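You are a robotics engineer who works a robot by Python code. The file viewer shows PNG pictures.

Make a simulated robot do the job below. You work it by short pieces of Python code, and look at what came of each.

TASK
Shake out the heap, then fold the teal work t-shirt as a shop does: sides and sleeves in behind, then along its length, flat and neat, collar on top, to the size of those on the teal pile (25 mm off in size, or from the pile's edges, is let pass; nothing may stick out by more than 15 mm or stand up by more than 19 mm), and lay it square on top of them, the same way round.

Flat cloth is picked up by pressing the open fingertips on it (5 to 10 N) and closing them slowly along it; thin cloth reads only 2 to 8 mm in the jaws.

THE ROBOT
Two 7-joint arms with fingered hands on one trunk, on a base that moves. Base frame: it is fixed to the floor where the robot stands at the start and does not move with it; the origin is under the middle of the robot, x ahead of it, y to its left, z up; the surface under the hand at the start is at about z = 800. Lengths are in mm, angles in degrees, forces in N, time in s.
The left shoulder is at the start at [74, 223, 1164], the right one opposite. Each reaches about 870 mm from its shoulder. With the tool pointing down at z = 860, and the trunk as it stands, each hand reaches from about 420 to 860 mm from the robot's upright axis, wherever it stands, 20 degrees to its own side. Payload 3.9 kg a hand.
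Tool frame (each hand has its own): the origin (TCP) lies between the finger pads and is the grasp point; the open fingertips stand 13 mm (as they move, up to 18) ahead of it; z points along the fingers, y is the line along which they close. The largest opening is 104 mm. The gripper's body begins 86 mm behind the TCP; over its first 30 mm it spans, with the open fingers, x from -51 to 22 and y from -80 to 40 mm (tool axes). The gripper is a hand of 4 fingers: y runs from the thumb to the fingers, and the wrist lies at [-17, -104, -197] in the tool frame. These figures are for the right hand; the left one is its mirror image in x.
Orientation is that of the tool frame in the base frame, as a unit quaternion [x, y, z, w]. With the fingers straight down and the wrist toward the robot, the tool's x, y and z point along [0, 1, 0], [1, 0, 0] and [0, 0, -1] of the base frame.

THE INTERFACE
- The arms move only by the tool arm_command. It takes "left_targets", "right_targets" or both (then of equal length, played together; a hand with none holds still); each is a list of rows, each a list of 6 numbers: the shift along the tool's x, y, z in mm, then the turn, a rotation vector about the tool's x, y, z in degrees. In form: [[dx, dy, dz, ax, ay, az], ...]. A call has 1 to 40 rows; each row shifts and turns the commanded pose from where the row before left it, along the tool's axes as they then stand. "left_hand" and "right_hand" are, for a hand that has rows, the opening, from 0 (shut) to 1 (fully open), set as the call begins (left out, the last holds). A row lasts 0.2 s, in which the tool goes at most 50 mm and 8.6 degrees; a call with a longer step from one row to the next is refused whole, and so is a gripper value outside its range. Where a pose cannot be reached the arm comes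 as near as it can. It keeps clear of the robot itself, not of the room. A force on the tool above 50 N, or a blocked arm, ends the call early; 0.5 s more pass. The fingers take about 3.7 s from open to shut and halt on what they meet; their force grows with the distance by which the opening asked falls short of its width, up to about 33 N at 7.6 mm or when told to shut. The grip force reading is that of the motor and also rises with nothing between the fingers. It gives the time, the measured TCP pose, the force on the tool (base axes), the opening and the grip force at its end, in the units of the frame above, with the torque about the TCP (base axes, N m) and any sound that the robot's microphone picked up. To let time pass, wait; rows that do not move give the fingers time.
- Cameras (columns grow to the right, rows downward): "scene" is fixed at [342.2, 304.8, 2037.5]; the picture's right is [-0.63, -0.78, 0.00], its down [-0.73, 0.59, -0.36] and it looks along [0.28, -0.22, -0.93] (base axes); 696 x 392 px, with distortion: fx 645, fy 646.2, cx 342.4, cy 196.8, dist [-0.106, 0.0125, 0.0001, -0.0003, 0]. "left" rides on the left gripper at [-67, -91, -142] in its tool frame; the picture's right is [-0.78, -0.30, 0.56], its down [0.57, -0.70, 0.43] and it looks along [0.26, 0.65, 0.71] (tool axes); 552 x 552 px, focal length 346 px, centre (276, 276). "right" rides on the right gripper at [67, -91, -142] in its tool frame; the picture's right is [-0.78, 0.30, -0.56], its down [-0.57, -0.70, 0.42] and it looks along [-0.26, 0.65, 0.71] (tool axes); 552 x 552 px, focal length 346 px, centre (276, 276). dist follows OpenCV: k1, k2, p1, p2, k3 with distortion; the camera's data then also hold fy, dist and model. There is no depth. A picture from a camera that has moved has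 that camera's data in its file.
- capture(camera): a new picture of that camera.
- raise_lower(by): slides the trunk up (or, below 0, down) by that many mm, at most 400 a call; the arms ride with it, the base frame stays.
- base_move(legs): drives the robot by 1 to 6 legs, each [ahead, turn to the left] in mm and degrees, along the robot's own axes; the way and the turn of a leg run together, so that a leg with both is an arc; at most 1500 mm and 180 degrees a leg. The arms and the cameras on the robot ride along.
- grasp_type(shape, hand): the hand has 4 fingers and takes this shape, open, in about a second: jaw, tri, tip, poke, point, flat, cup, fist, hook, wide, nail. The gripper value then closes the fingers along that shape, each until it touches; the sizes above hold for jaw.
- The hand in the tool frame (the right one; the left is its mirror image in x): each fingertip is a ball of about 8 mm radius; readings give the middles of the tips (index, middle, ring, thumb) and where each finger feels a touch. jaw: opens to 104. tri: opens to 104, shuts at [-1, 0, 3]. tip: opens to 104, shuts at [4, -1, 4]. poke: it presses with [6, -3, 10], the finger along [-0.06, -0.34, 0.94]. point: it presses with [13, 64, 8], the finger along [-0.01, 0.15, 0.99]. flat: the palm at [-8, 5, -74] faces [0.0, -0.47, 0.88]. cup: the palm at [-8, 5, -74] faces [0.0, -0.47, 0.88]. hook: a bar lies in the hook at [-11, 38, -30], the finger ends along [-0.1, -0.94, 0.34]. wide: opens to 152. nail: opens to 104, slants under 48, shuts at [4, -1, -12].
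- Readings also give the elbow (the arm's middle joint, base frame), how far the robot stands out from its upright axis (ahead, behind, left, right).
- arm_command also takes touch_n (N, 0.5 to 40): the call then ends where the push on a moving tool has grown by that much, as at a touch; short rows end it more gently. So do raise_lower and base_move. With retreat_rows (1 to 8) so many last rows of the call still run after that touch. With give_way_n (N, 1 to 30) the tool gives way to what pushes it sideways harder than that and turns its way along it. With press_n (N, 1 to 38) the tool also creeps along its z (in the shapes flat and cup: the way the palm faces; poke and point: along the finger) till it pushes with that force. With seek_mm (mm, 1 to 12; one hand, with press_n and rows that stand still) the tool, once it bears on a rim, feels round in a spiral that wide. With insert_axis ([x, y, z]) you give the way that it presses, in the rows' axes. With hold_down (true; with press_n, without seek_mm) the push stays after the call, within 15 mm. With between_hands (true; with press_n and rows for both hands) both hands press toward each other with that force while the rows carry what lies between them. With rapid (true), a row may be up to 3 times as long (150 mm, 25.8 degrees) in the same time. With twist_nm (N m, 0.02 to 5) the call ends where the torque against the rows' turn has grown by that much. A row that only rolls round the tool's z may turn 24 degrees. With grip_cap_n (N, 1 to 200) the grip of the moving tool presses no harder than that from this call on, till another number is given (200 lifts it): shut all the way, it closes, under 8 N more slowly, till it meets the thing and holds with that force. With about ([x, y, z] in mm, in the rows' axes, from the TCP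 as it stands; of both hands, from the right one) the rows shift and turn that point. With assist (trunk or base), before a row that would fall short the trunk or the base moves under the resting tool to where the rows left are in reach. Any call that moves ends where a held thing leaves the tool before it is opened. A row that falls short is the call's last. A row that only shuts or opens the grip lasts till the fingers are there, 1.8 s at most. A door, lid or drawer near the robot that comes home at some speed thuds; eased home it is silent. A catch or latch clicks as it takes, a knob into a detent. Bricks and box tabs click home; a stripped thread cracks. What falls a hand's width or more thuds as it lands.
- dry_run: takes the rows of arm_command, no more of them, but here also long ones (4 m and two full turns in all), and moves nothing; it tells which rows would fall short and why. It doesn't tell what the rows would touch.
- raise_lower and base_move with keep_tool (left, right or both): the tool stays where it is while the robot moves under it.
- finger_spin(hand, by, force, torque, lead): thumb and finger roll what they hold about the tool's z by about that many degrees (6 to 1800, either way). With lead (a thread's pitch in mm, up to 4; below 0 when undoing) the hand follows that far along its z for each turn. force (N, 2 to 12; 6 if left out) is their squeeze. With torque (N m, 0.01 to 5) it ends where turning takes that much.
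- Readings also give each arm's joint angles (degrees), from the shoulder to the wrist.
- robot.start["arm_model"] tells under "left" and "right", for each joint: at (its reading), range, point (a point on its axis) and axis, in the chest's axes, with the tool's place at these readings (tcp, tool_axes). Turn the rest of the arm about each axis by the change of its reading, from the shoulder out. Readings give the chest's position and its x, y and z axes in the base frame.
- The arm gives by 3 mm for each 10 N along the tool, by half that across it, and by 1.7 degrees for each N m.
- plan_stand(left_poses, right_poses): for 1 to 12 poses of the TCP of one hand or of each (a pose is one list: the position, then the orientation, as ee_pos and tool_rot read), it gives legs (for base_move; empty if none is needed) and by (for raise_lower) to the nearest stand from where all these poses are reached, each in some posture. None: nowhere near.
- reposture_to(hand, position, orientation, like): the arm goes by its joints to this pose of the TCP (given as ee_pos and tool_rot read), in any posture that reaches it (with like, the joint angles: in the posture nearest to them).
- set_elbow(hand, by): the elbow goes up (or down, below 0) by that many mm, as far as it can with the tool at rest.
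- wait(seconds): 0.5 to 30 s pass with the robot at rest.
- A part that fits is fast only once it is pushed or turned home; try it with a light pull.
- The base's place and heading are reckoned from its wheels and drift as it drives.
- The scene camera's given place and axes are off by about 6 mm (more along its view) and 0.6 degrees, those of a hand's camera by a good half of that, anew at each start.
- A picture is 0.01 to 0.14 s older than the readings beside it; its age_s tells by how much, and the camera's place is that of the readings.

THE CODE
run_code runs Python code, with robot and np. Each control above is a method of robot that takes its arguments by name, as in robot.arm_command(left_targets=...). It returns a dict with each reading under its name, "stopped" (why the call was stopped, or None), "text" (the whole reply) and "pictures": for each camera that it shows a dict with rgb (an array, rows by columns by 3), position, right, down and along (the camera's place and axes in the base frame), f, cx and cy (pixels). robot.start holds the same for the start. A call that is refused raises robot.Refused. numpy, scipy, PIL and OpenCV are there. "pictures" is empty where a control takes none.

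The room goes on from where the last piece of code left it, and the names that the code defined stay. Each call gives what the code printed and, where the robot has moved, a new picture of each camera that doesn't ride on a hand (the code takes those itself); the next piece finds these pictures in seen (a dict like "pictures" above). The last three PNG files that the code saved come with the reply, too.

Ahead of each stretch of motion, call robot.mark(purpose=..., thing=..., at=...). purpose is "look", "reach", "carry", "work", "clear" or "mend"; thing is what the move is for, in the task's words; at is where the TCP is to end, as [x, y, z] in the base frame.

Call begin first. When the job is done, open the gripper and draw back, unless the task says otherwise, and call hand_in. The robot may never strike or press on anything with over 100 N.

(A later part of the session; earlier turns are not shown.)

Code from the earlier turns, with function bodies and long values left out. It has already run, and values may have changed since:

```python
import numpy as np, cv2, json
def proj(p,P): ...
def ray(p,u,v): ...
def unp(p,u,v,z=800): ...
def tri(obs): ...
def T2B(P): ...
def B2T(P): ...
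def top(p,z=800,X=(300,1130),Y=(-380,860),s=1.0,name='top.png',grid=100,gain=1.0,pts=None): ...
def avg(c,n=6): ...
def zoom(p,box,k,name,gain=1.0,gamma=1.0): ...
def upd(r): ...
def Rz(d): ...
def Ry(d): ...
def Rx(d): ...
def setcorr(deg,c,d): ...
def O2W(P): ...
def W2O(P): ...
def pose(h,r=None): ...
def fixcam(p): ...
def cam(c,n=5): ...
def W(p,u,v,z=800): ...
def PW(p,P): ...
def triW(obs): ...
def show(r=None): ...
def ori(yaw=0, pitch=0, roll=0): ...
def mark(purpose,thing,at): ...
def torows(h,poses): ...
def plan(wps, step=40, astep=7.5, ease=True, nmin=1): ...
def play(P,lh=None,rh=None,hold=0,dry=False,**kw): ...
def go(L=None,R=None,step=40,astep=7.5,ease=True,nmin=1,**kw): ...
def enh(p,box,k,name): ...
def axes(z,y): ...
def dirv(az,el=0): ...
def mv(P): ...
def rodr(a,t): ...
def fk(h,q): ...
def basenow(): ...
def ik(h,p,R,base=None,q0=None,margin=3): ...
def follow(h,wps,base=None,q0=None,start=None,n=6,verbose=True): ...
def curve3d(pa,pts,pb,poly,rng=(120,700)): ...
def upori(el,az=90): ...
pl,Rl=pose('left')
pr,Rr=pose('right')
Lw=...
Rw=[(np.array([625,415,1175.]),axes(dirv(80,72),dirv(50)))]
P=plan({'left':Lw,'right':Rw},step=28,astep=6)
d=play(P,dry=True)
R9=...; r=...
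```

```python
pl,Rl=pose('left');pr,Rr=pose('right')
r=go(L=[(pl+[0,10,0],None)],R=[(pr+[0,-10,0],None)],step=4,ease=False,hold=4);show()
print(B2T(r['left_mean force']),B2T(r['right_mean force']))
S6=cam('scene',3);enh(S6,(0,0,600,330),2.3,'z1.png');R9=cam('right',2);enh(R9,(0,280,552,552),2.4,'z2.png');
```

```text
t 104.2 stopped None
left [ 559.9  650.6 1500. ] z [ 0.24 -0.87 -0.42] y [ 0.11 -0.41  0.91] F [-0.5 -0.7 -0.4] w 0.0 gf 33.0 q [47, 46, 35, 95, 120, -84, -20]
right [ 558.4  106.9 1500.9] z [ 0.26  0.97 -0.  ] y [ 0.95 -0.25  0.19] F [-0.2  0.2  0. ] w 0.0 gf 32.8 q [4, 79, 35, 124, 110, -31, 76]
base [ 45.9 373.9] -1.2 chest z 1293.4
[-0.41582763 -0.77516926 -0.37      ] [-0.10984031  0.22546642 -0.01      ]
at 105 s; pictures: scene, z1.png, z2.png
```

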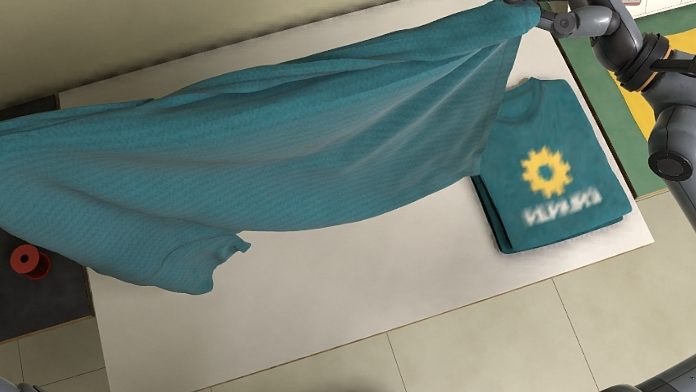

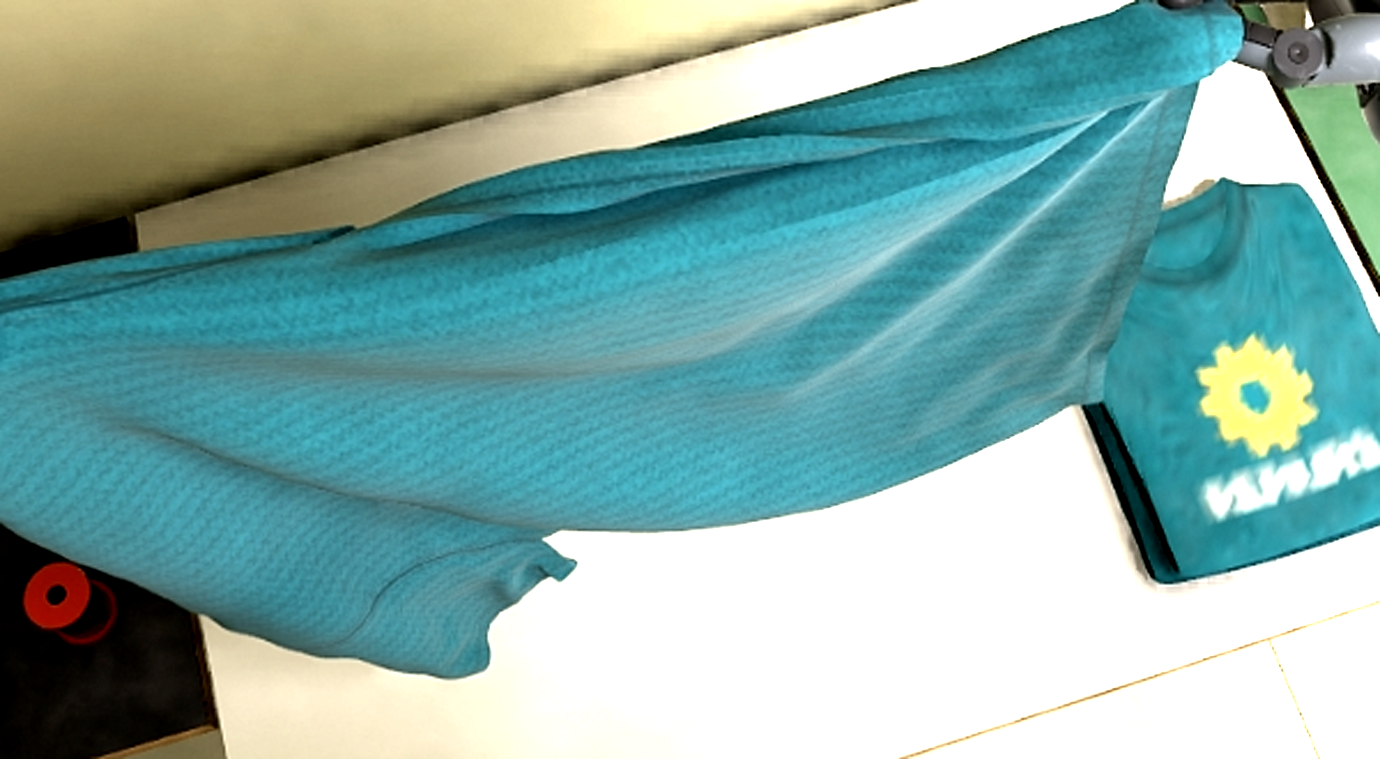

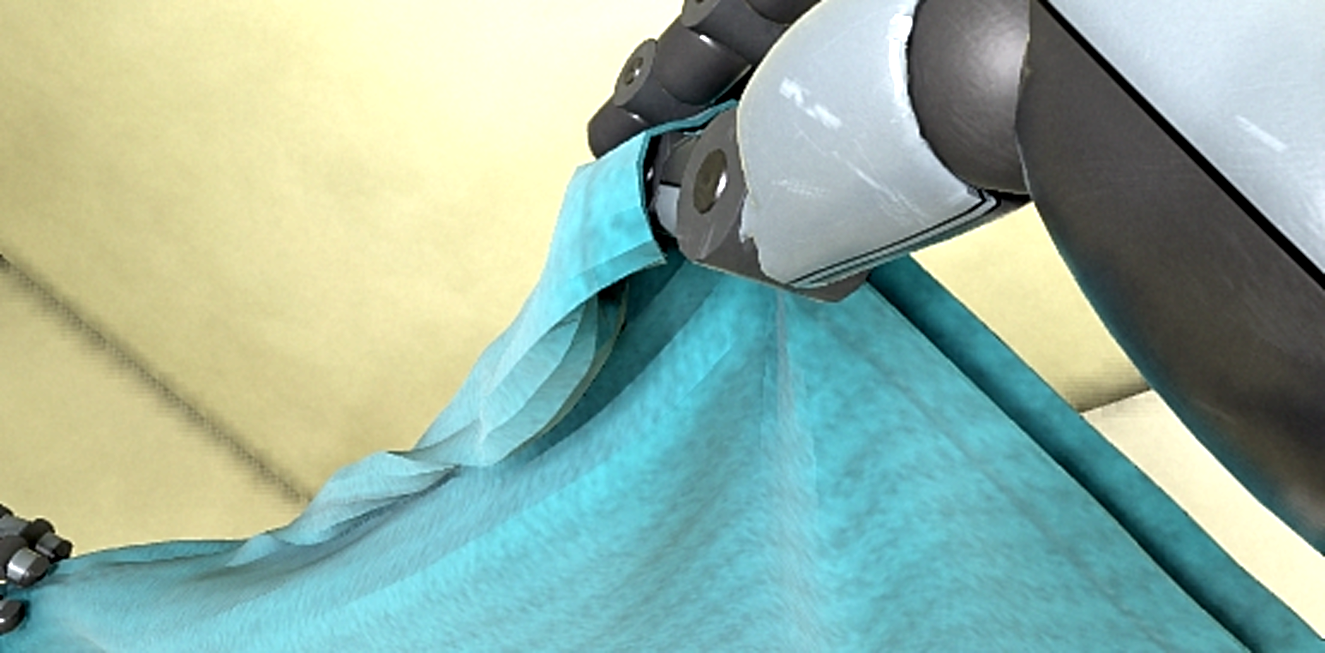

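```python
pl,Rl=pose('left');pr,Rr=pose('right')
r=go(L=[(pl+[0,20,0],None)],R=[(pr+[0,-20,0],None)],step=3,ease=False,hold=3,touch_n=1.5);show()
S6=cam('scene',3);enh(S6,(0,0,600,330),2.3,'z1.png');R9=cam('right',2);enh(R9,(0,280,552,552),2.4,'z2.png');
for uv in [(480,176),(200,294),(248,246),(330,230)]:
    print(uv,[W(S6,*uv,z).round().tolist() for z in (900,1000,1100,1200)])
```

```text
STOP stopped in row 6 (left hand): the force on the tool changed by as much as was asked; the commanded pose now lies on the row's line, as far along as the tool got
t 106.6 stopped stopped in row 6 (left hand): the force on the tool changed by as much as was asked; the commanded pose now lies on the row's line, as far along as the tool got
left [ 559.3  663.  1500.3] z [ 0.24 -0.87 -0.42] y [ 0.11 -0.41  0.91] F [-0.4 -1.4 -0.6] w 0.0 gf 33.4 q [47, 47, 36, 93, 121, -86, -21]
right [ 557.5   93.5 1500.8] z [ 0.26  0.97 -0.  ] y [ 0.95 -0.25  0.19] F [-0.3  0.7 -0.1] w 0.0 gf 32.8 q [4, 77, 36, 122, 112, -34, 74]
base [ 45.9 373.9] -1.2 chest z 1293.4
(480, 176) [[583.0, 12.0, 900.0], [550.0, 47.0, 1000.0], [517.0, 82.0, 1100.0], [484.0, 117.0, 1200.0]]
(200, 294) [[521.0, 578.0, 900.0], [494.0, 563.0, 1000.0], [466.0, 548.0, 1100.0], [439.0, 533.0, 1200.0]]
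(248, 246) [[582.0, 472.0, 900.0], [549.0, 466.0, 1000.0], [516.0, 461.0, 1100.0], [484.0, 455.0, 1200.0]]
(330, 230) [[567.0, 319.0, 900.0], [535.0, 327.0, 1000.0], [503.0, 335.0, 1100.0], [472.0, 343.0, 1200.0]]
at 108 s; pictures: scene, z1.png, z2.png
```

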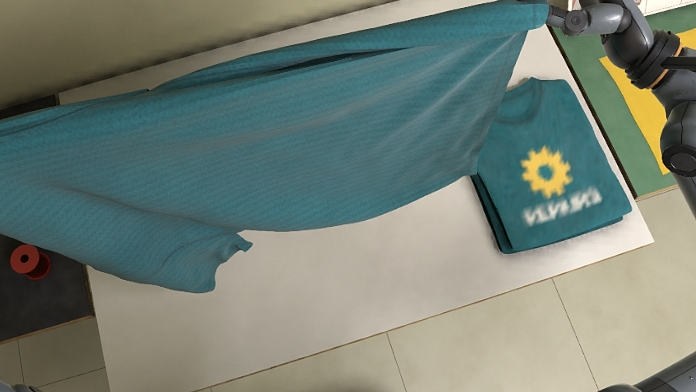

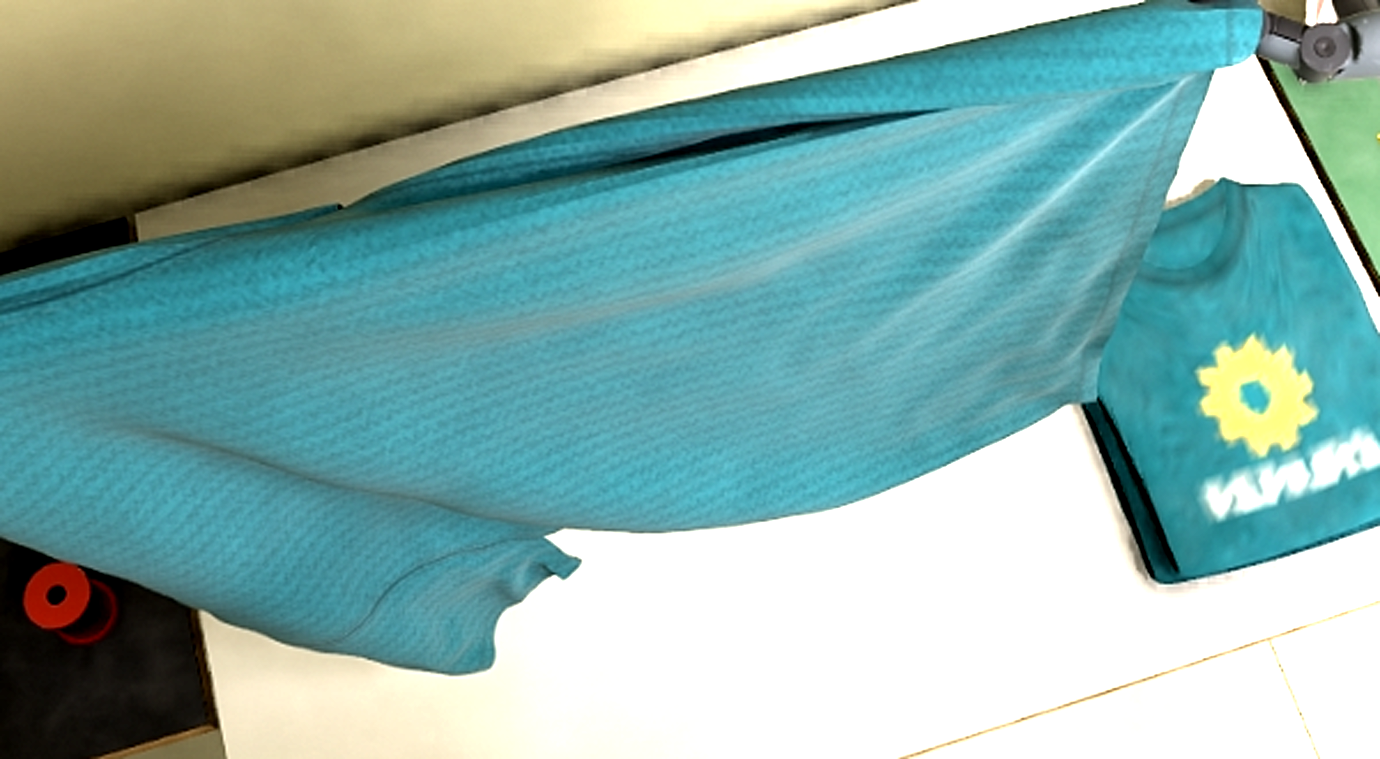

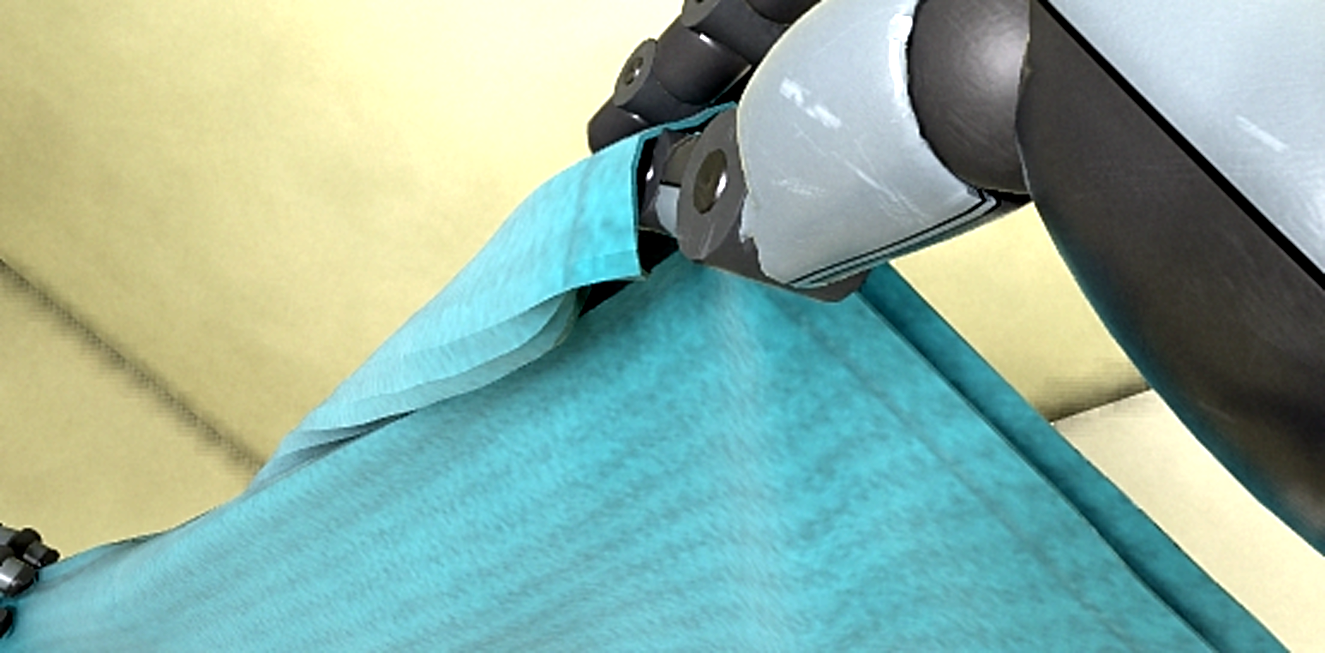

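```python
def RR(az,el,roll=0):
    z=dirv(az,el);R_=axes(z,dirv(az-90,0));return R_@Rz(roll)
b=basenow()
LA=[([350,682,1400],ori(-72,55))];RA=[([350,115,1400],RR(78,-15))]
ql,_=follow('left',LA);qr,_=follow('right',RA)
b2=(b[0],b[1],b[2],b[3]-170)
LC=[([345,682,1130],ori(-72,50)),([450,682,1040],ori(-68,48)),([715,682,1005],ori(-60,45))]
RC=[([345,115,1130],RR(78,-20)),([450,115,1040],RR(75,-25)),([715,115,1005],RR(70,-30))]
ql,_=follow('left',LC,b2,ql,(np.array([350,682,1230.]),LA[0][1]));qr,_=follow('right',RC,b2,qr,(np.array([350,115,1230.]),RA[0][1]))
b3=(b[0]+100,b[1],b[2],b[3]-170)
follow('right',[([930,115,860],RR(60,-40))],b3,qr,(np.array([815,115,1005.]),RC[-1][1]))
follow('left',[([850,660,990],ori(-60,45)),([680,640,850],ori(-60,30))],b3,ql,(np.array([815,682,1005.]),LC[-1][1]));
```

```text
left [ 350.  682. 1400.] err 0/0 [ 17  39  69 128 139 -97  -5] elb [ 217.  793. 1102.] wr [ 298.  897. 1427.]
right [ 350.  115. 1400.] err 19/19 [-63  59 101 141 159 -53  49] elb [ -88.  -74. 1288.] wr [ 224.  -72. 1445.]
left [ 345.  682. 1130.] err 0/0 [   8   26   70  133  138 -107  -14] elb [176. 746. 881.] wr [ 294.  894. 1176.]
left [ 450.  682. 1040.] err 0/0 [   9   18   54  125  114 -108  -33] elb [191. 706. 863.] wr [ 385.  889. 1094.]
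left [ 715.  682. 1005.] err 0/0 [ 39  27  32  77  85 -92 -56] elb [332. 713. 952.] wr [ 623.  875. 1070.]
right [ 345.  115. 1130.] err 45/45 [-63  57  82 141 155 -55  30] elb [ -91.  -70. 1104.] wr [ 248.  -97. 1186.]
right [ 450.  115. 1040.] err 43/20 [-63  75  60 141 135 -26  30] elb [ -24. -113. 1141.] wr [ 321.  -58. 1101.]
right [ 715.  115. 1005.] err 5/0 [-63 139  41 101  95  13  91] elb [ 249.  -59. 1258.] wr [ 556.  -17. 1089.]
right [930. 115. 860.] err 145/145 [-63 144  41  96 161   9  27] elb [ 367.  -41. 1262.] wr [ 639.  -10. 1045.]
left [850. 660. 990.] err 0/0 [ 43  27  29  69  83 -89 -60] elb [450. 703. 968.] wr [ 758.  853. 1055.]
left [680. 640. 850.] err 0/0 [  8  15  26 109  76 -93 -55] elb [293. 680. 855.] wr [600. 812. 968.]
at 108 s; pictures: none, as the robot has not moved
```

```python
print(RR(80,-15,30)[:,1],RR(80,-15,-30)[:,1])
for az,el,ro in [(90,-10,30),(80,-15,45),(95,-15,0),(85,-20,60)]:
    print(az,el,ro)
    P=plan({'right':[([375,115,1400],RR(az,el,ro)),([370,115,1250],RR(az,el-10,ro)),([470,115,1150],RR(az-5,el-15,ro)),([715,115,1115],RR(65,-35,ro))],
       'left':[([375,682,1400],ori(-72,55)),([370,682,1250],ori(-72,50)),([470,682,1150],ori(-68,48)),([715,682,1115],ori(-60,45))]},step=45)
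    d=play(P,dry=True)
```

```text
[ 0.8303968  -0.27782723 -0.48296291] [ 0.87534026 -0.02294023  0.48296291]
90 -10 30
right hand would fall short: row 10, 11 (row 10: joint 1, 4 at its end (1 is at the shoulder); short by 34.0 mm and 2.0 degrees; another posture of the arm reaches the last pose; with assist the robot looks for a place from which the rows are in reach)
left fingertips at the last pose, as now bent (base frame): [[924.0, 386.0, 1112.0], [943.0, 380.0, 1116.0], [959.0, 393.0, 1114.0], [937.0, 393.0, 1111.0]]
right fingertips at the last pose, as now bent (base frame): [[739.0, -141.0, 1116.0], [727.0, -142.0, 1102.0], [710.0, -141.0, 1094.0], [727.0, -134.0, 1113.0]]
80 -15 45
right hand would fall short: row 11, 12, 13, 14 (row 11: joint 1, 4 at its end (1 is at the shoulder); short by 38.0 mm and 2.0 degrees; another posture of the arm reaches the last pose; with assist the robot looks for a place from which the rows are in reach)
left fingertips at the last pose, as now bent (base frame): [[924.0, 386.0, 1112.0], [943.0, 380.0, 1116.0], [959.0, 393.0, 1114.0], [937.0, 393.0, 1111.0]]
right fingertips at the last pose, as now bent (base frame): [[739.0, -142.0, 1115.0], [725.0, -140.0, 1103.0], [708.0, -135.0, 1098.0], [729.0, -133.0, 1115.0]]
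95 -15 0
every row is in reach
left fingertips at the last pose, as now bent (base frame): [[924.0, 386.0, 1112.0], [943.0, 380.0, 1116.0], [959.0, 393.0, 1114.0], [937.0, 392.0, 1111.0]]
right fingertips at the last pose, as now bent (base frame): [[737.0, -138.0, 1118.0], [731.0, -146.0, 1103.0], [719.0, -153.0, 1091.0], [726.0, -136.0, 1110.0]]
85 -20 60
right hand would fall short: row 14, 15, 16 (row 14: joint 4 at its end (1 is at the shoulder); short by 8.0 mm and 0.0 degrees; another posture of the arm reaches the last pose; with assist the robot looks for a place from which the rows are in reach)
left fingertips at the last pose, as now bent (base frame): [[924.0, 386.0, 1112.0], [943.0, 380.0, 1116.0], [959.0, 393.0, 1113.0], [937.0, 393.0, 1111.0]]
right fingertips at the last pose, as now bent (base frame): [[739.0, -143.0, 1114.0], [724.0, -137.0, 1105.0], [707.0, -129.0, 1103.0], [730.0, -133.0, 1117.0]]
at 108 s; pictures: scene
```

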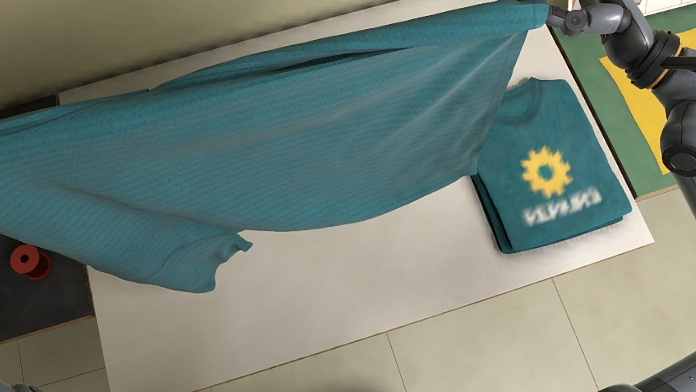

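```python
mark('carry','teal work t-shirt (lay out back up)',[815,682,1005])
P=plan({'right':[([420,110,1490],RR(90,-8)),([372,115,1440],RR(97,-13)),([365,115,1320],RR(100,-22))],
       'left':[([420,678,1490],ori(-73,58)),([372,682,1440],ori(-72,55)),([365,682,1320],ori(-72,50))]},step=22)
d=play(P,dry=True)
if 'every row' in d['text']:
    r=play(P);show()
```

```text
every row is in reach
left fingertips at the last pose, as now bent (base frame): [[596.0, 511.0, 1319.0], [614.0, 501.0, 1323.0], [632.0, 511.0, 1320.0], [611.0, 514.0, 1317.0]]
right fingertips at the last pose, as now bent (base frame): [[407.0, -11.0, 1325.0], [408.0, -18.0, 1308.0], [402.0, -27.0, 1293.0], [397.0, -14.0, 1316.0]]
t 111.5 stopped None
left [ 364.1  680.8 1320.2] z [ 0.24 -0.73 -0.64] y [ 0.2  -0.61  0.77] F [-0.4 -1.7 -0.3] w 0.0 gf 33.3 q [8, 32, 66, 130, 137, -102, -16]
right [ 364.9  115.6 1319.6] z [-0.16  0.92 -0.37] y [0.99 0.17 0.  ] F [-0.3  0.8  0. ] w 0.0 gf 32.8 q [-12, 45, 60, 142, 129, -84, 54]
base [ 45.9 373.9] -1.2 chest z 1293.7
at 112 s; pictures: scene
```

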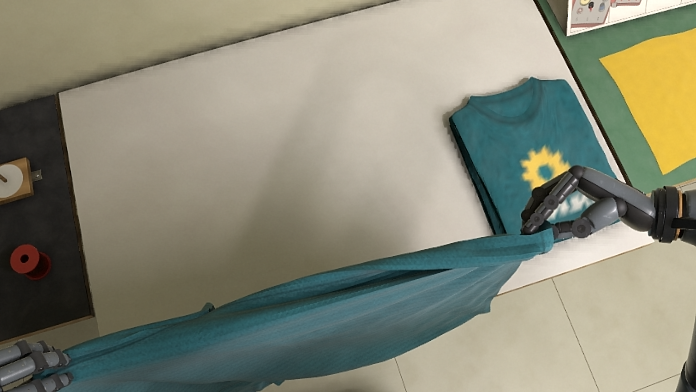

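```python
r=upd(robot.raise_lower(by=-130));show()
P=plan({'right':[([420,115,1110],RR(92,-25)),([520,115,1045],RR(82,-28)),([715,115,1015],RR(68,-32))],
       'left':[([420,682,1110],ori(-70,48)),([520,682,1045],ori(-68,46)),([715,682,1015],ori(-60,45))]},step=22)
d=play(P,dry=True)
if 'every row' in d['text']:
    r=play(P);show();print(O2W(r['left_elbow']),O2W(r['right_elbow']))
    R9=cam('right',2);L9=cam('left',2);zoom(R9,(0,0,552,552),2,'z1.png',1.3,0.7);zoom(L9,(0,0,552,552),2,'z2.png',1.3,0.7)
```

```text
t 114.5 stopped None
left [ 364.4  681.2 1190.7] z [ 0.24 -0.73 -0.64] y [ 0.2  -0.61  0.77] F [-0.5 -1.6 -0.5] w 0.0 gf 33.5 q [8, 32, 66, 130, 137, -102, -16]
right [ 365.1  115.8 1191.1] z [-0.16  0.92 -0.37] y [0.99 0.17 0.  ] F [-0.4  1.3 -0.4] w 0.0 gf 32.7 q [-12, 45, 60, 142, 130, -84, 54]
base [ 45.9 373.9] -1.2 chest z 1163.2
every row is in reach
left fingertips at the last pose, as now bent (base frame): [[924.0, 386.0, 1012.0], [944.0, 379.0, 1016.0], [960.0, 392.0, 1014.0], [939.0, 391.0, 1012.0]]
right fingertips at the last pose, as now bent (base frame): [[737.0, -138.0, 1017.0], [732.0, -147.0, 1002.0], [720.0, -154.0, 989.0], [726.0, -137.0, 1009.0]]
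t 119.3 stopped None
left [ 715.   680.2 1014.2] z [ 0.35 -0.61 -0.71] y [ 0.35 -0.62  0.7 ] F [-0.5 -2.   0. ] w 0.0 gf 33.2 q [34, 34, 23, 75, 95, -85, -59]
right [ 715.   114.5 1013.4] z [ 0.31  0.79 -0.53] y [ 0.93 -0.37 -0.  ] F [-0.4  1.   0.2] w 0.0 gf 33.0 q [19, 44, -5, 107, 57, -51, 63]
base [ 45.9 373.9] -1.2 chest z 1163.5
[310.3288879  740.36431169 990.        ] [226.36681121 -46.75090839 977.8       ]
at 120 s; pictures: scene, z1.png, z2.png
```

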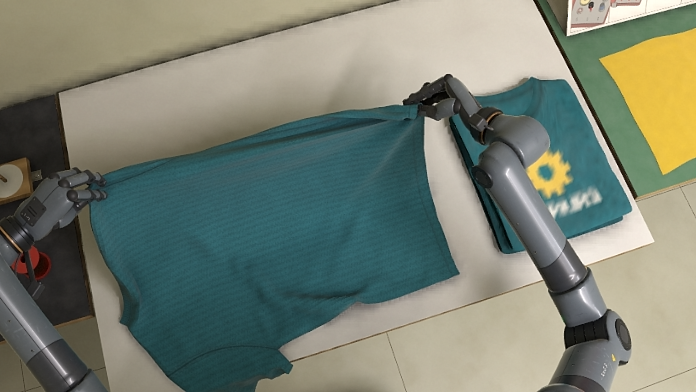

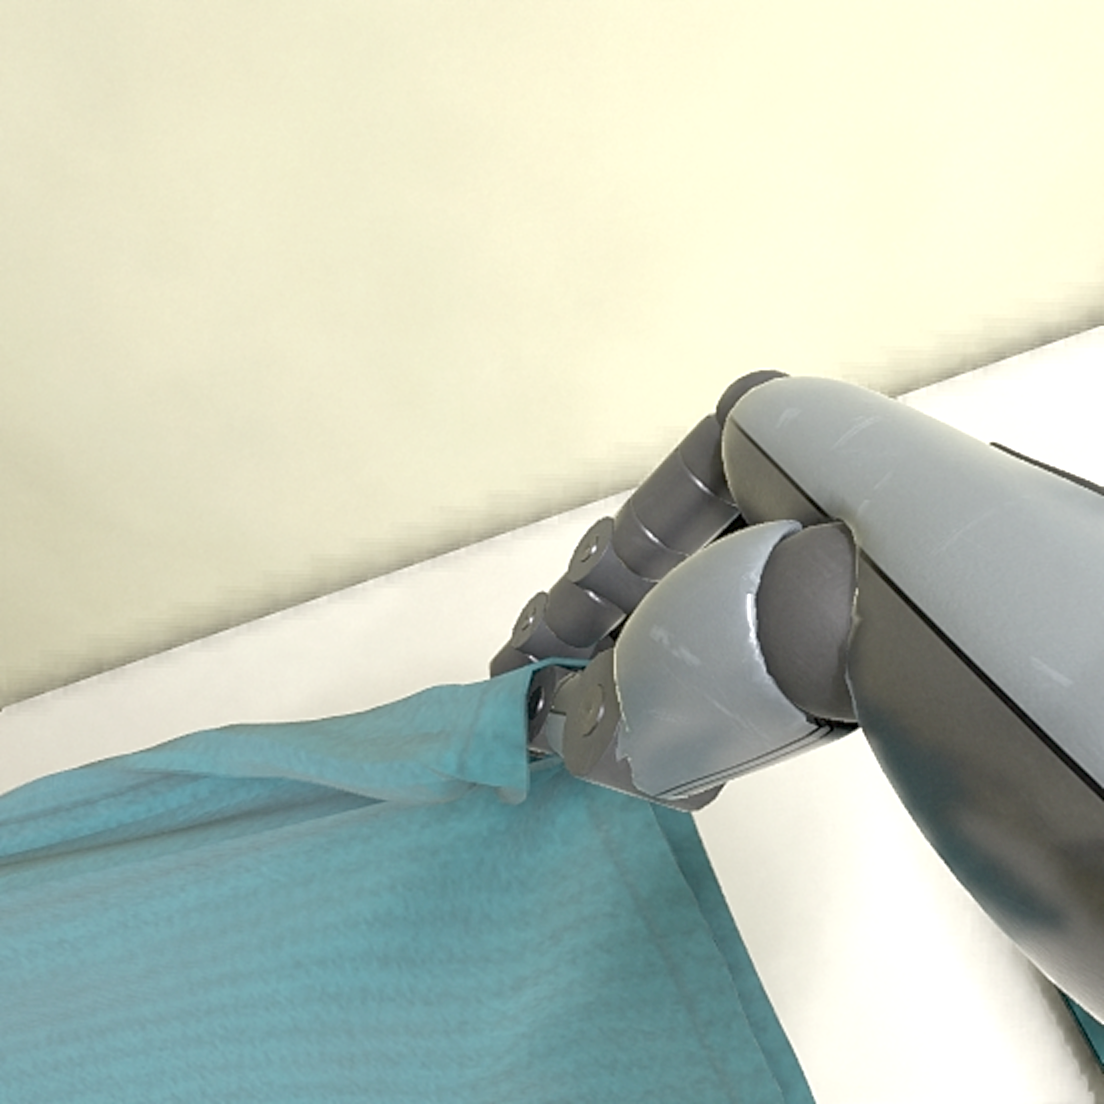

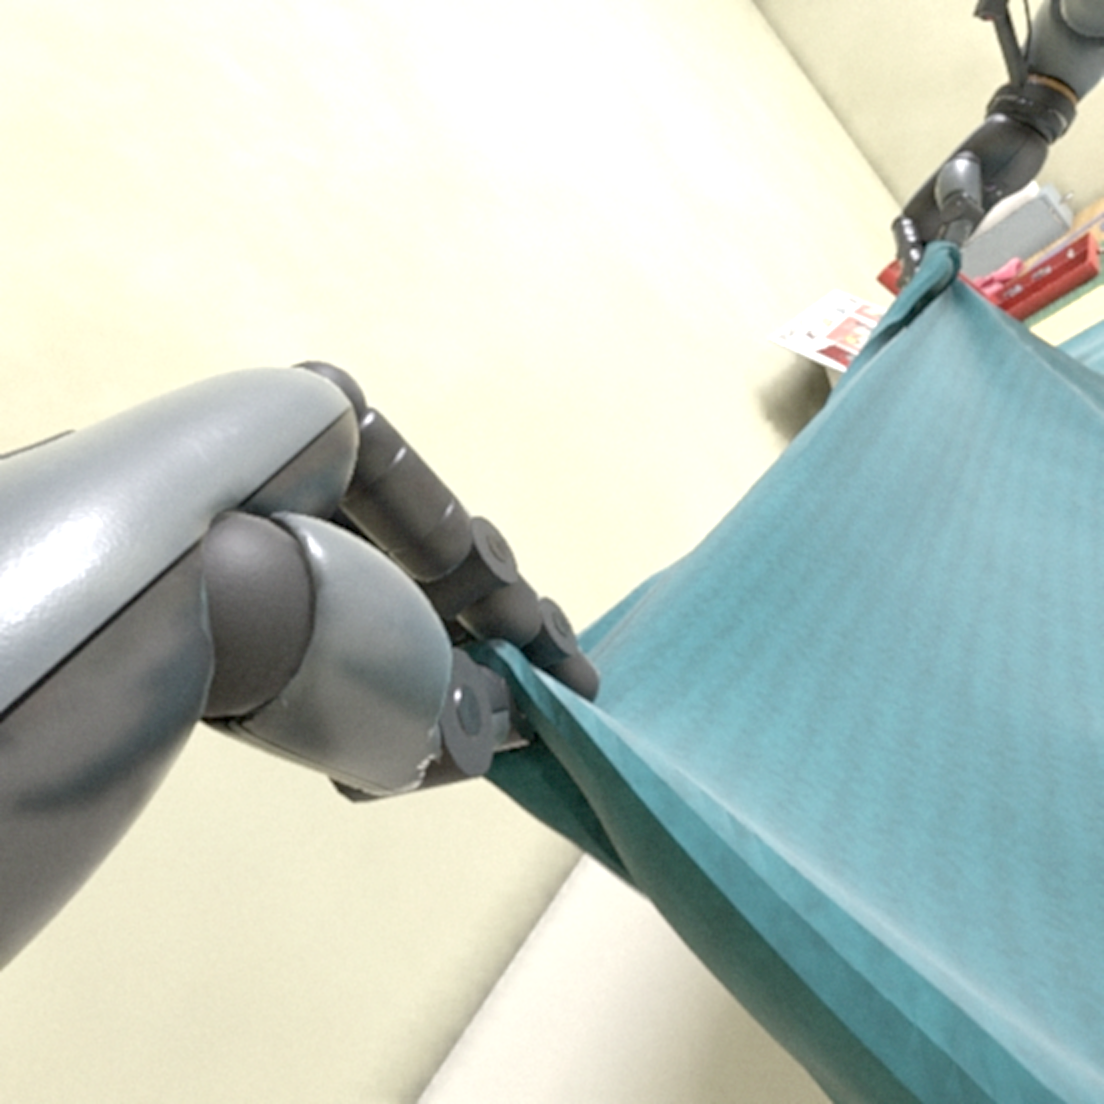

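```python
S7=cam('scene',4);top(S7,z=803,X=(280,1000),Y=(0,860),s=1.5,grid=50,gain=1.4);
```

```text
at 121 s; pictures: top.png
```

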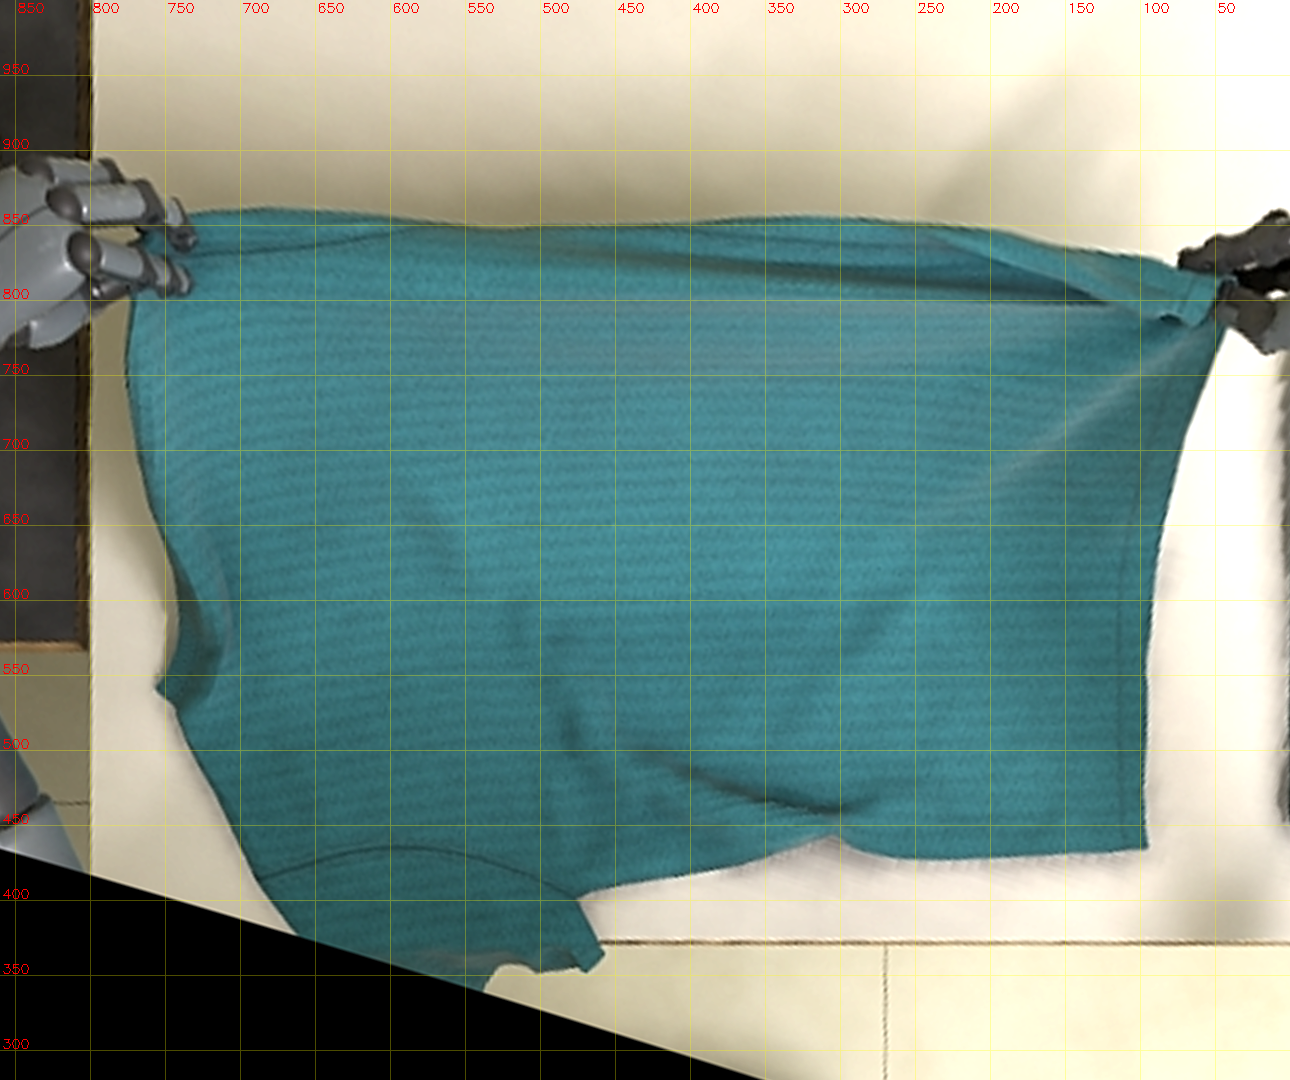

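```python
r=upd(robot.base_move(legs=[[105,0]]));show();print(r['text'][-400:])
S7=cam('scene',4);top(S7,z=803,X=(300,1050),Y=(0,860),s=1.5,grid=50,gain=1.4);
```

```text
t 122.6 stopped None
left [ 818.4  677.7 1014.7] z [ 0.35 -0.61 -0.71] y [ 0.35 -0.62  0.7 ] F [-0.6 -1.6  0.1] w 0.0 gf 32.8 q [33, 34, 23, 76, 95, -85, -59]
right [ 818.3  111.8 1013.8] z [ 0.31  0.78 -0.53] y [ 0.93 -0.37 -0.  ] F [-0.2  1.2  0.2] w 0.0 gf 33.0 q [19, 44, -5, 107, 57, -51, 63]
base [149.8 372. ] -1.3 chest z 1163.5
, 4.2], [-29.2, 0.7, 0.7], [-2.9, -6.2, 2.8]]
right_joint angles: [18.9, 44.1, -4.8, 106.8, 56.7, -51.3, 63.3]
right_elbow: [312.1, -158.1, 978.2]
trunk travel left (down, up): [-616.0, 324.0]
robot x, y, heading: [293.1, 299.7, -22.1]
stands out: [710.0, 240.0, 570.0, 490.0]
chest position: [293.0, 297.7, 1163.5]
chest axes: [[0.9266, -0.376, 0.0006], [0.376, 0.9266, 0.0], [-0.0006, 0.0002, 1.0]]
at 124 s; pictures: scene, top.png
```

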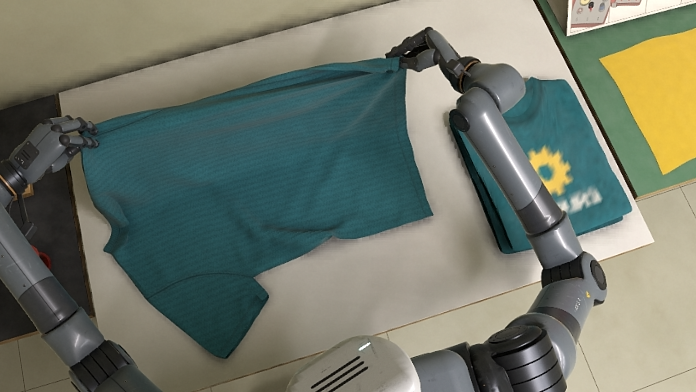

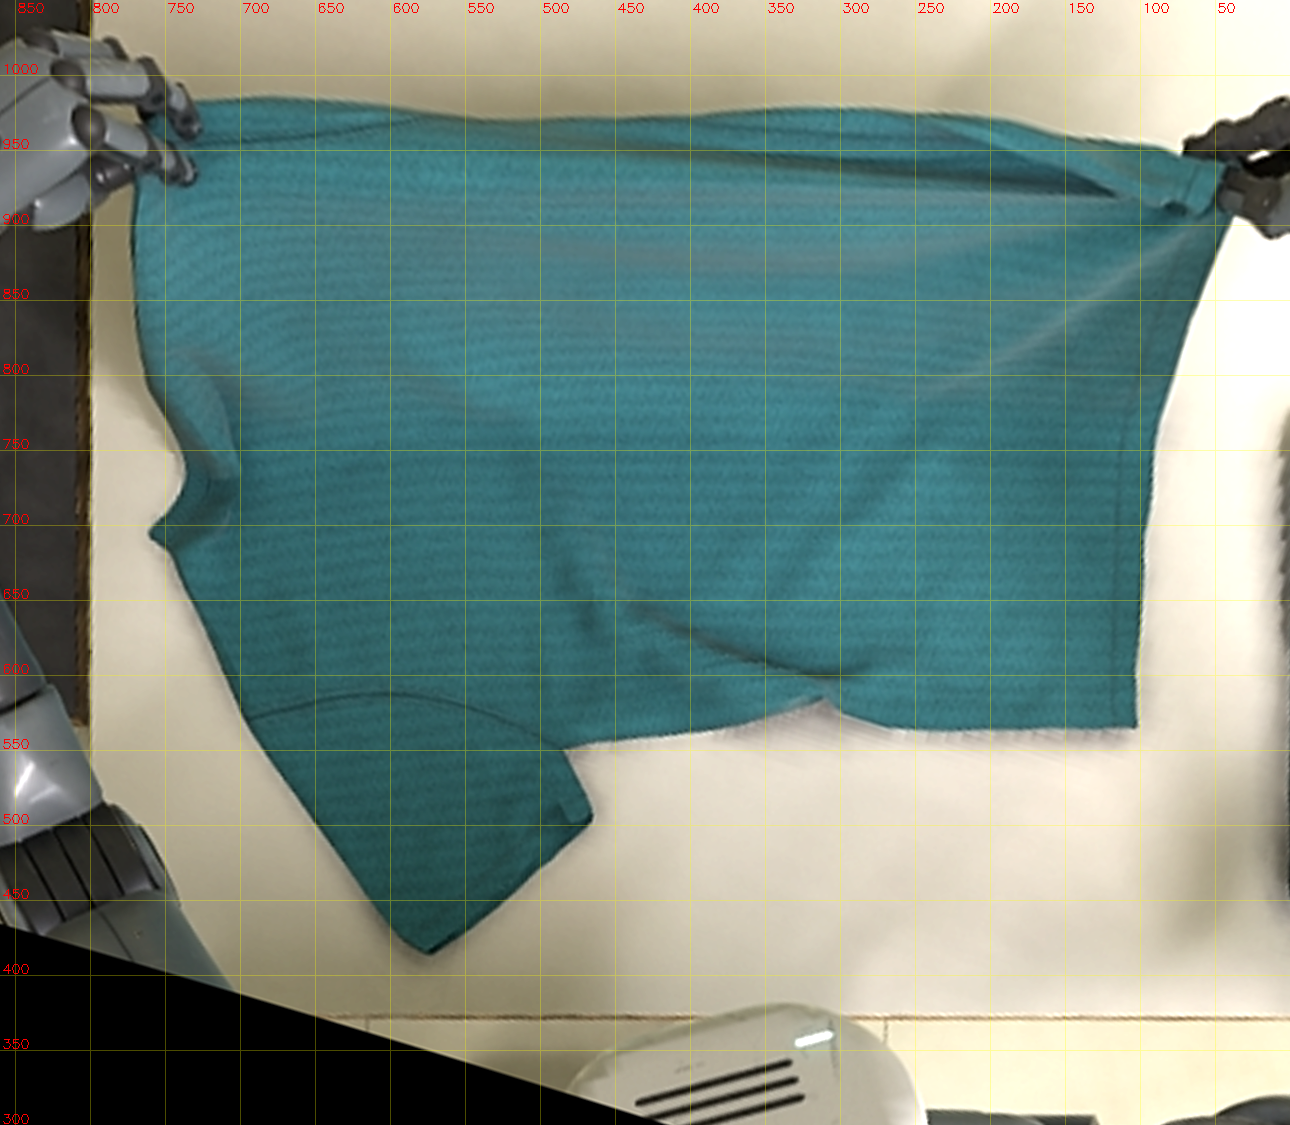

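```python
mark('carry','teal work t-shirt (hem corner)',[900,122,858])
P=plan({'right':[([868,117,935],RR(64,-34)),([900,122,858],RR(60,-36))],'left':[([822,670,1008],None),([822,655,1003],None)]},step=18)
print([round(np.linalg.norm(a[0]-b[0])) for a,b in zip(P['left'],P['right'])])
d=play(P,dry=True)
if 'every row' in d['text']:
    r=play(P);show()
    R9=cam('right',2);zoom(R9,(0,0,552,552),2,'z1.png',1.3,0.7)
    S7=cam('scene',4);top(S7,z=803,X=(380,1100),Y=(0,860),s=1.5,grid=50,gain=1.4);
```

```text
[565, 564, 562, 561, 560, 560, 559, 558, 558, 558, 558]
every row is in reach
left fingertips at the last pose, as now bent (base frame): [[1016.0, 325.0, 999.0], [1035.0, 314.0, 1005.0], [1051.0, 329.0, 1002.0], [1031.0, 328.0, 1002.0]]
right fingertips at the last pose, as now bent (base frame): [[914.0, -197.0, 860.0], [907.0, -205.0, 846.0], [894.0, -212.0, 834.0], [904.0, -194.0, 854.0]]
t 126.7 stopped None
left [ 822.9  655.4 1002.6] z [ 0.35 -0.61 -0.71] y [ 0.35 -0.62  0.7 ] F [-0.1 -1.2 -0.2] w 0.0 gf 32.6 q [32, 31, 22, 78, 94, -83, -59]
right [900.9 122.4 857.2] z [ 0.41  0.7  -0.59] y [ 0.87 -0.5   0.  ] F [-0.1  0.4  0.5] w 0.0 gf 32.7 q [26, 29, -16, 78, 39, -35, 61]
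base [149.8 372. ] -1.3 chest z 1163.6
at 127 s; pictures: scene, z1.png, top.png
```

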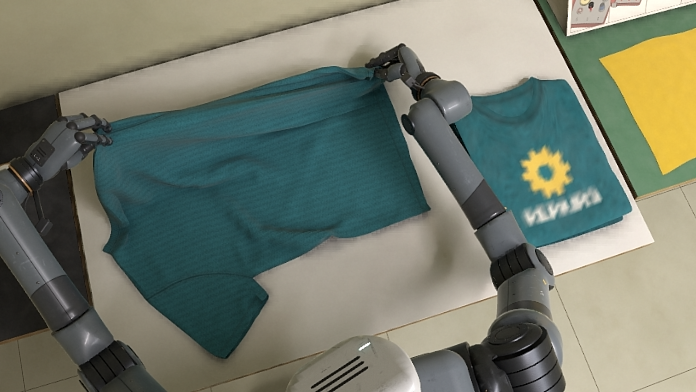

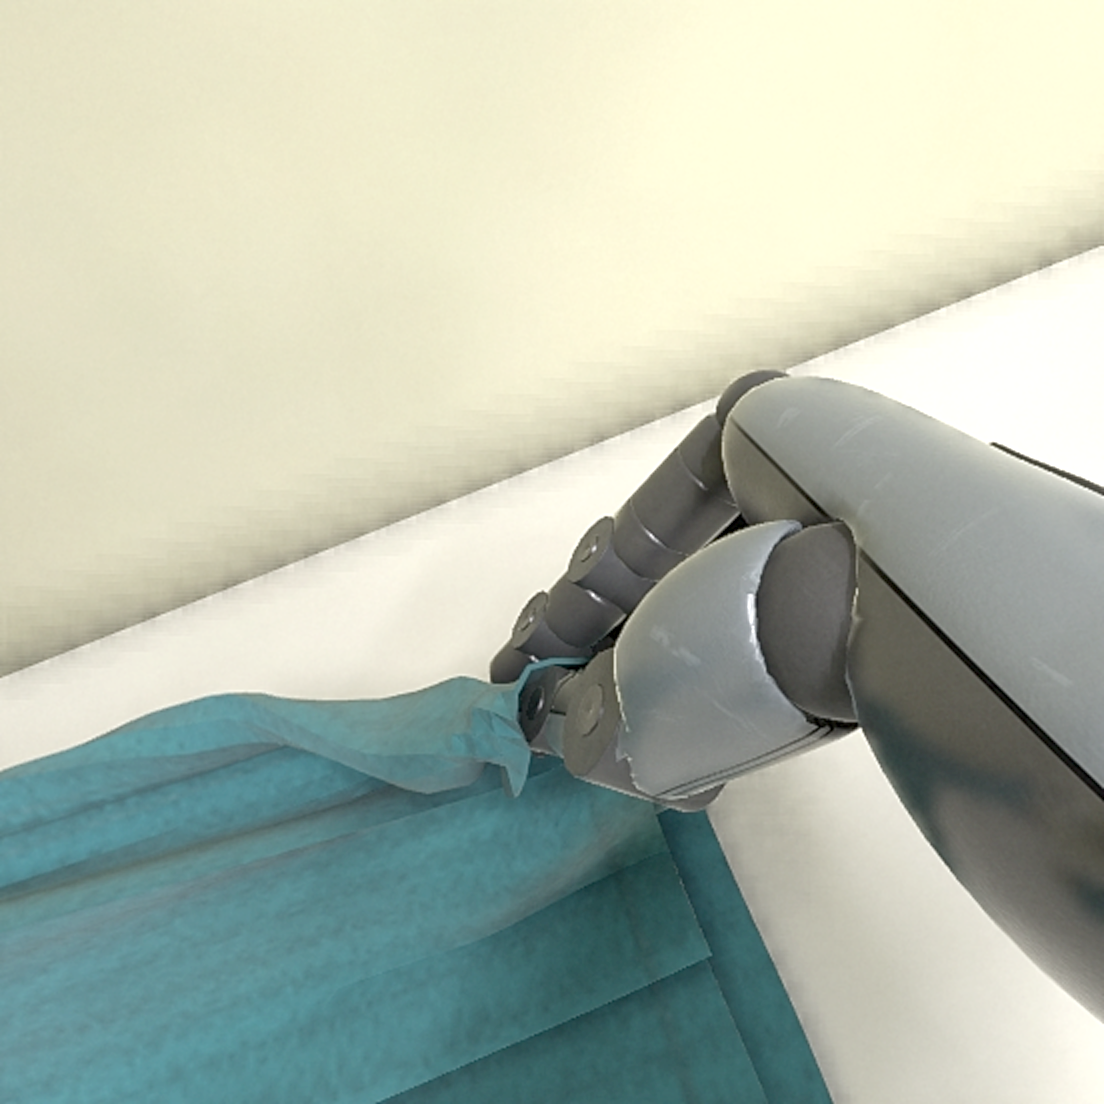

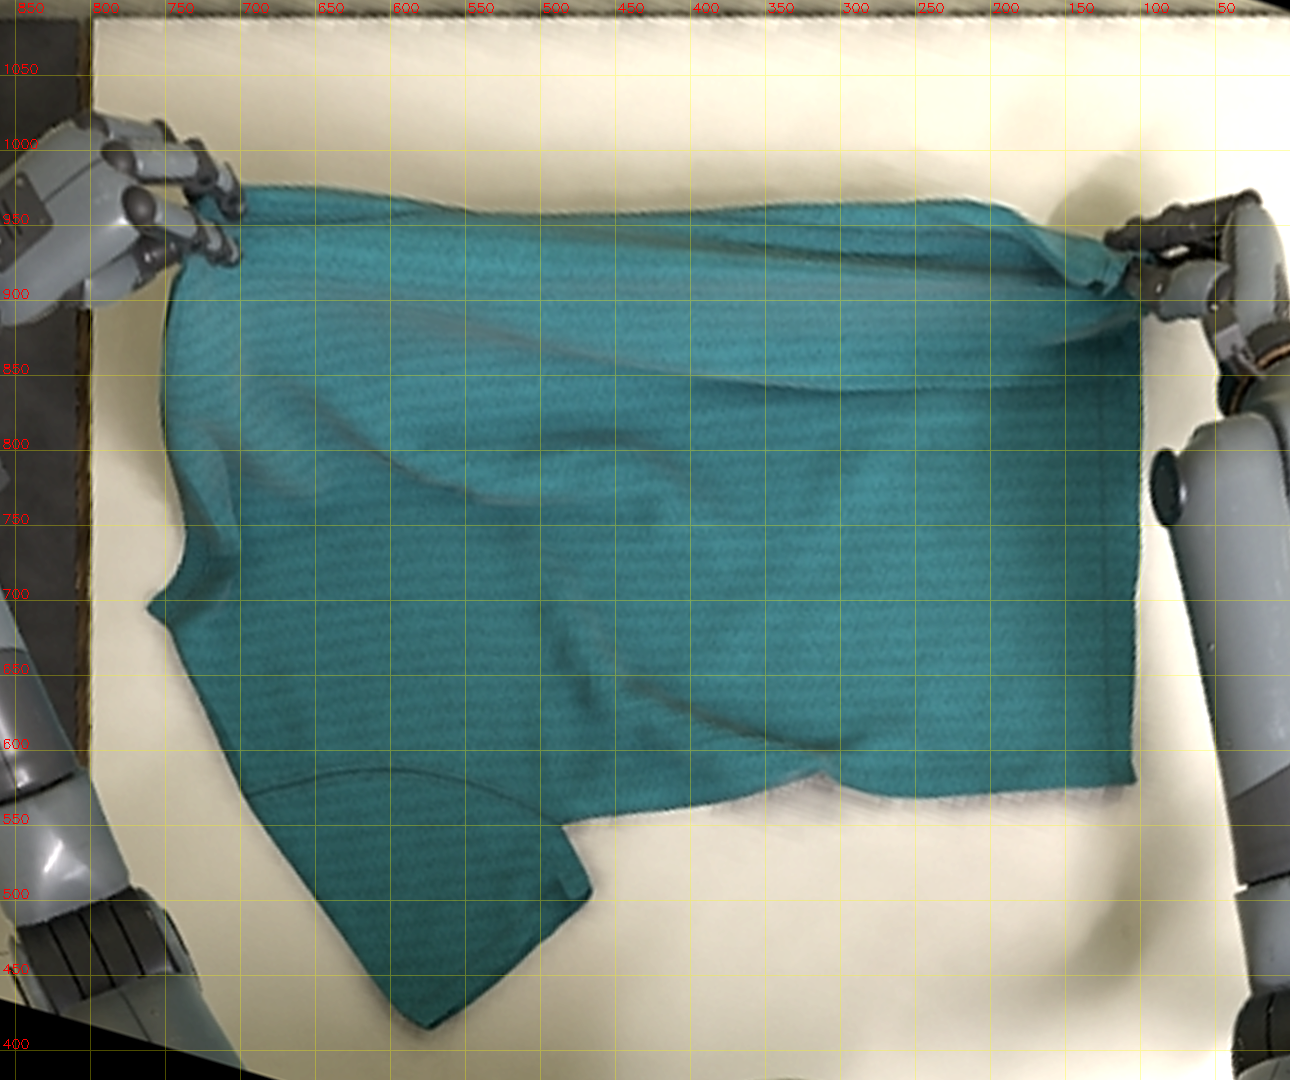

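```python
mark('clear','teal work t-shirt (hem corner)',[900,70,930])
pr,Rr=pose('right')
r=upd(robot.arm_command(right_targets=[[0]*6]*3,right_hand=0.3))
r=go(R=[(pr-45*Rr[:,2],None),([895,65,930],ori(55,25))],step=25);show()
R9=cam('right',3);zoom(R9,(0,0,552,552),2,'z1.png',1.3,0.7)
S7=cam('scene',4);top(S7,z=803,X=(380,1100),Y=(0,860),s=1.5,grid=50,gain=1.4);
```

```text
t 132.5 stopped None
left [ 823.   654.9 1002.4] z [ 0.35 -0.61 -0.71] y [ 0.35 -0.62  0.7 ] F [-0.3 -0.4 -0.2] w 0.0 gf 32.8 q [32, 31, 22, 78, 94, -83, -59]
right [894.9  65.9 930.3] z [ 0.24  0.35 -0.91] y [0.51 0.75 0.42] F [-0.4 -0.5  0.3] w 32.8 gf 0.1 q [55, 40, -14, 43, 97, -70, -67]
base [149.8 372. ] -1.3 chest z 1163.6
at 133 s; pictures: scene, z1.png, top.png
```

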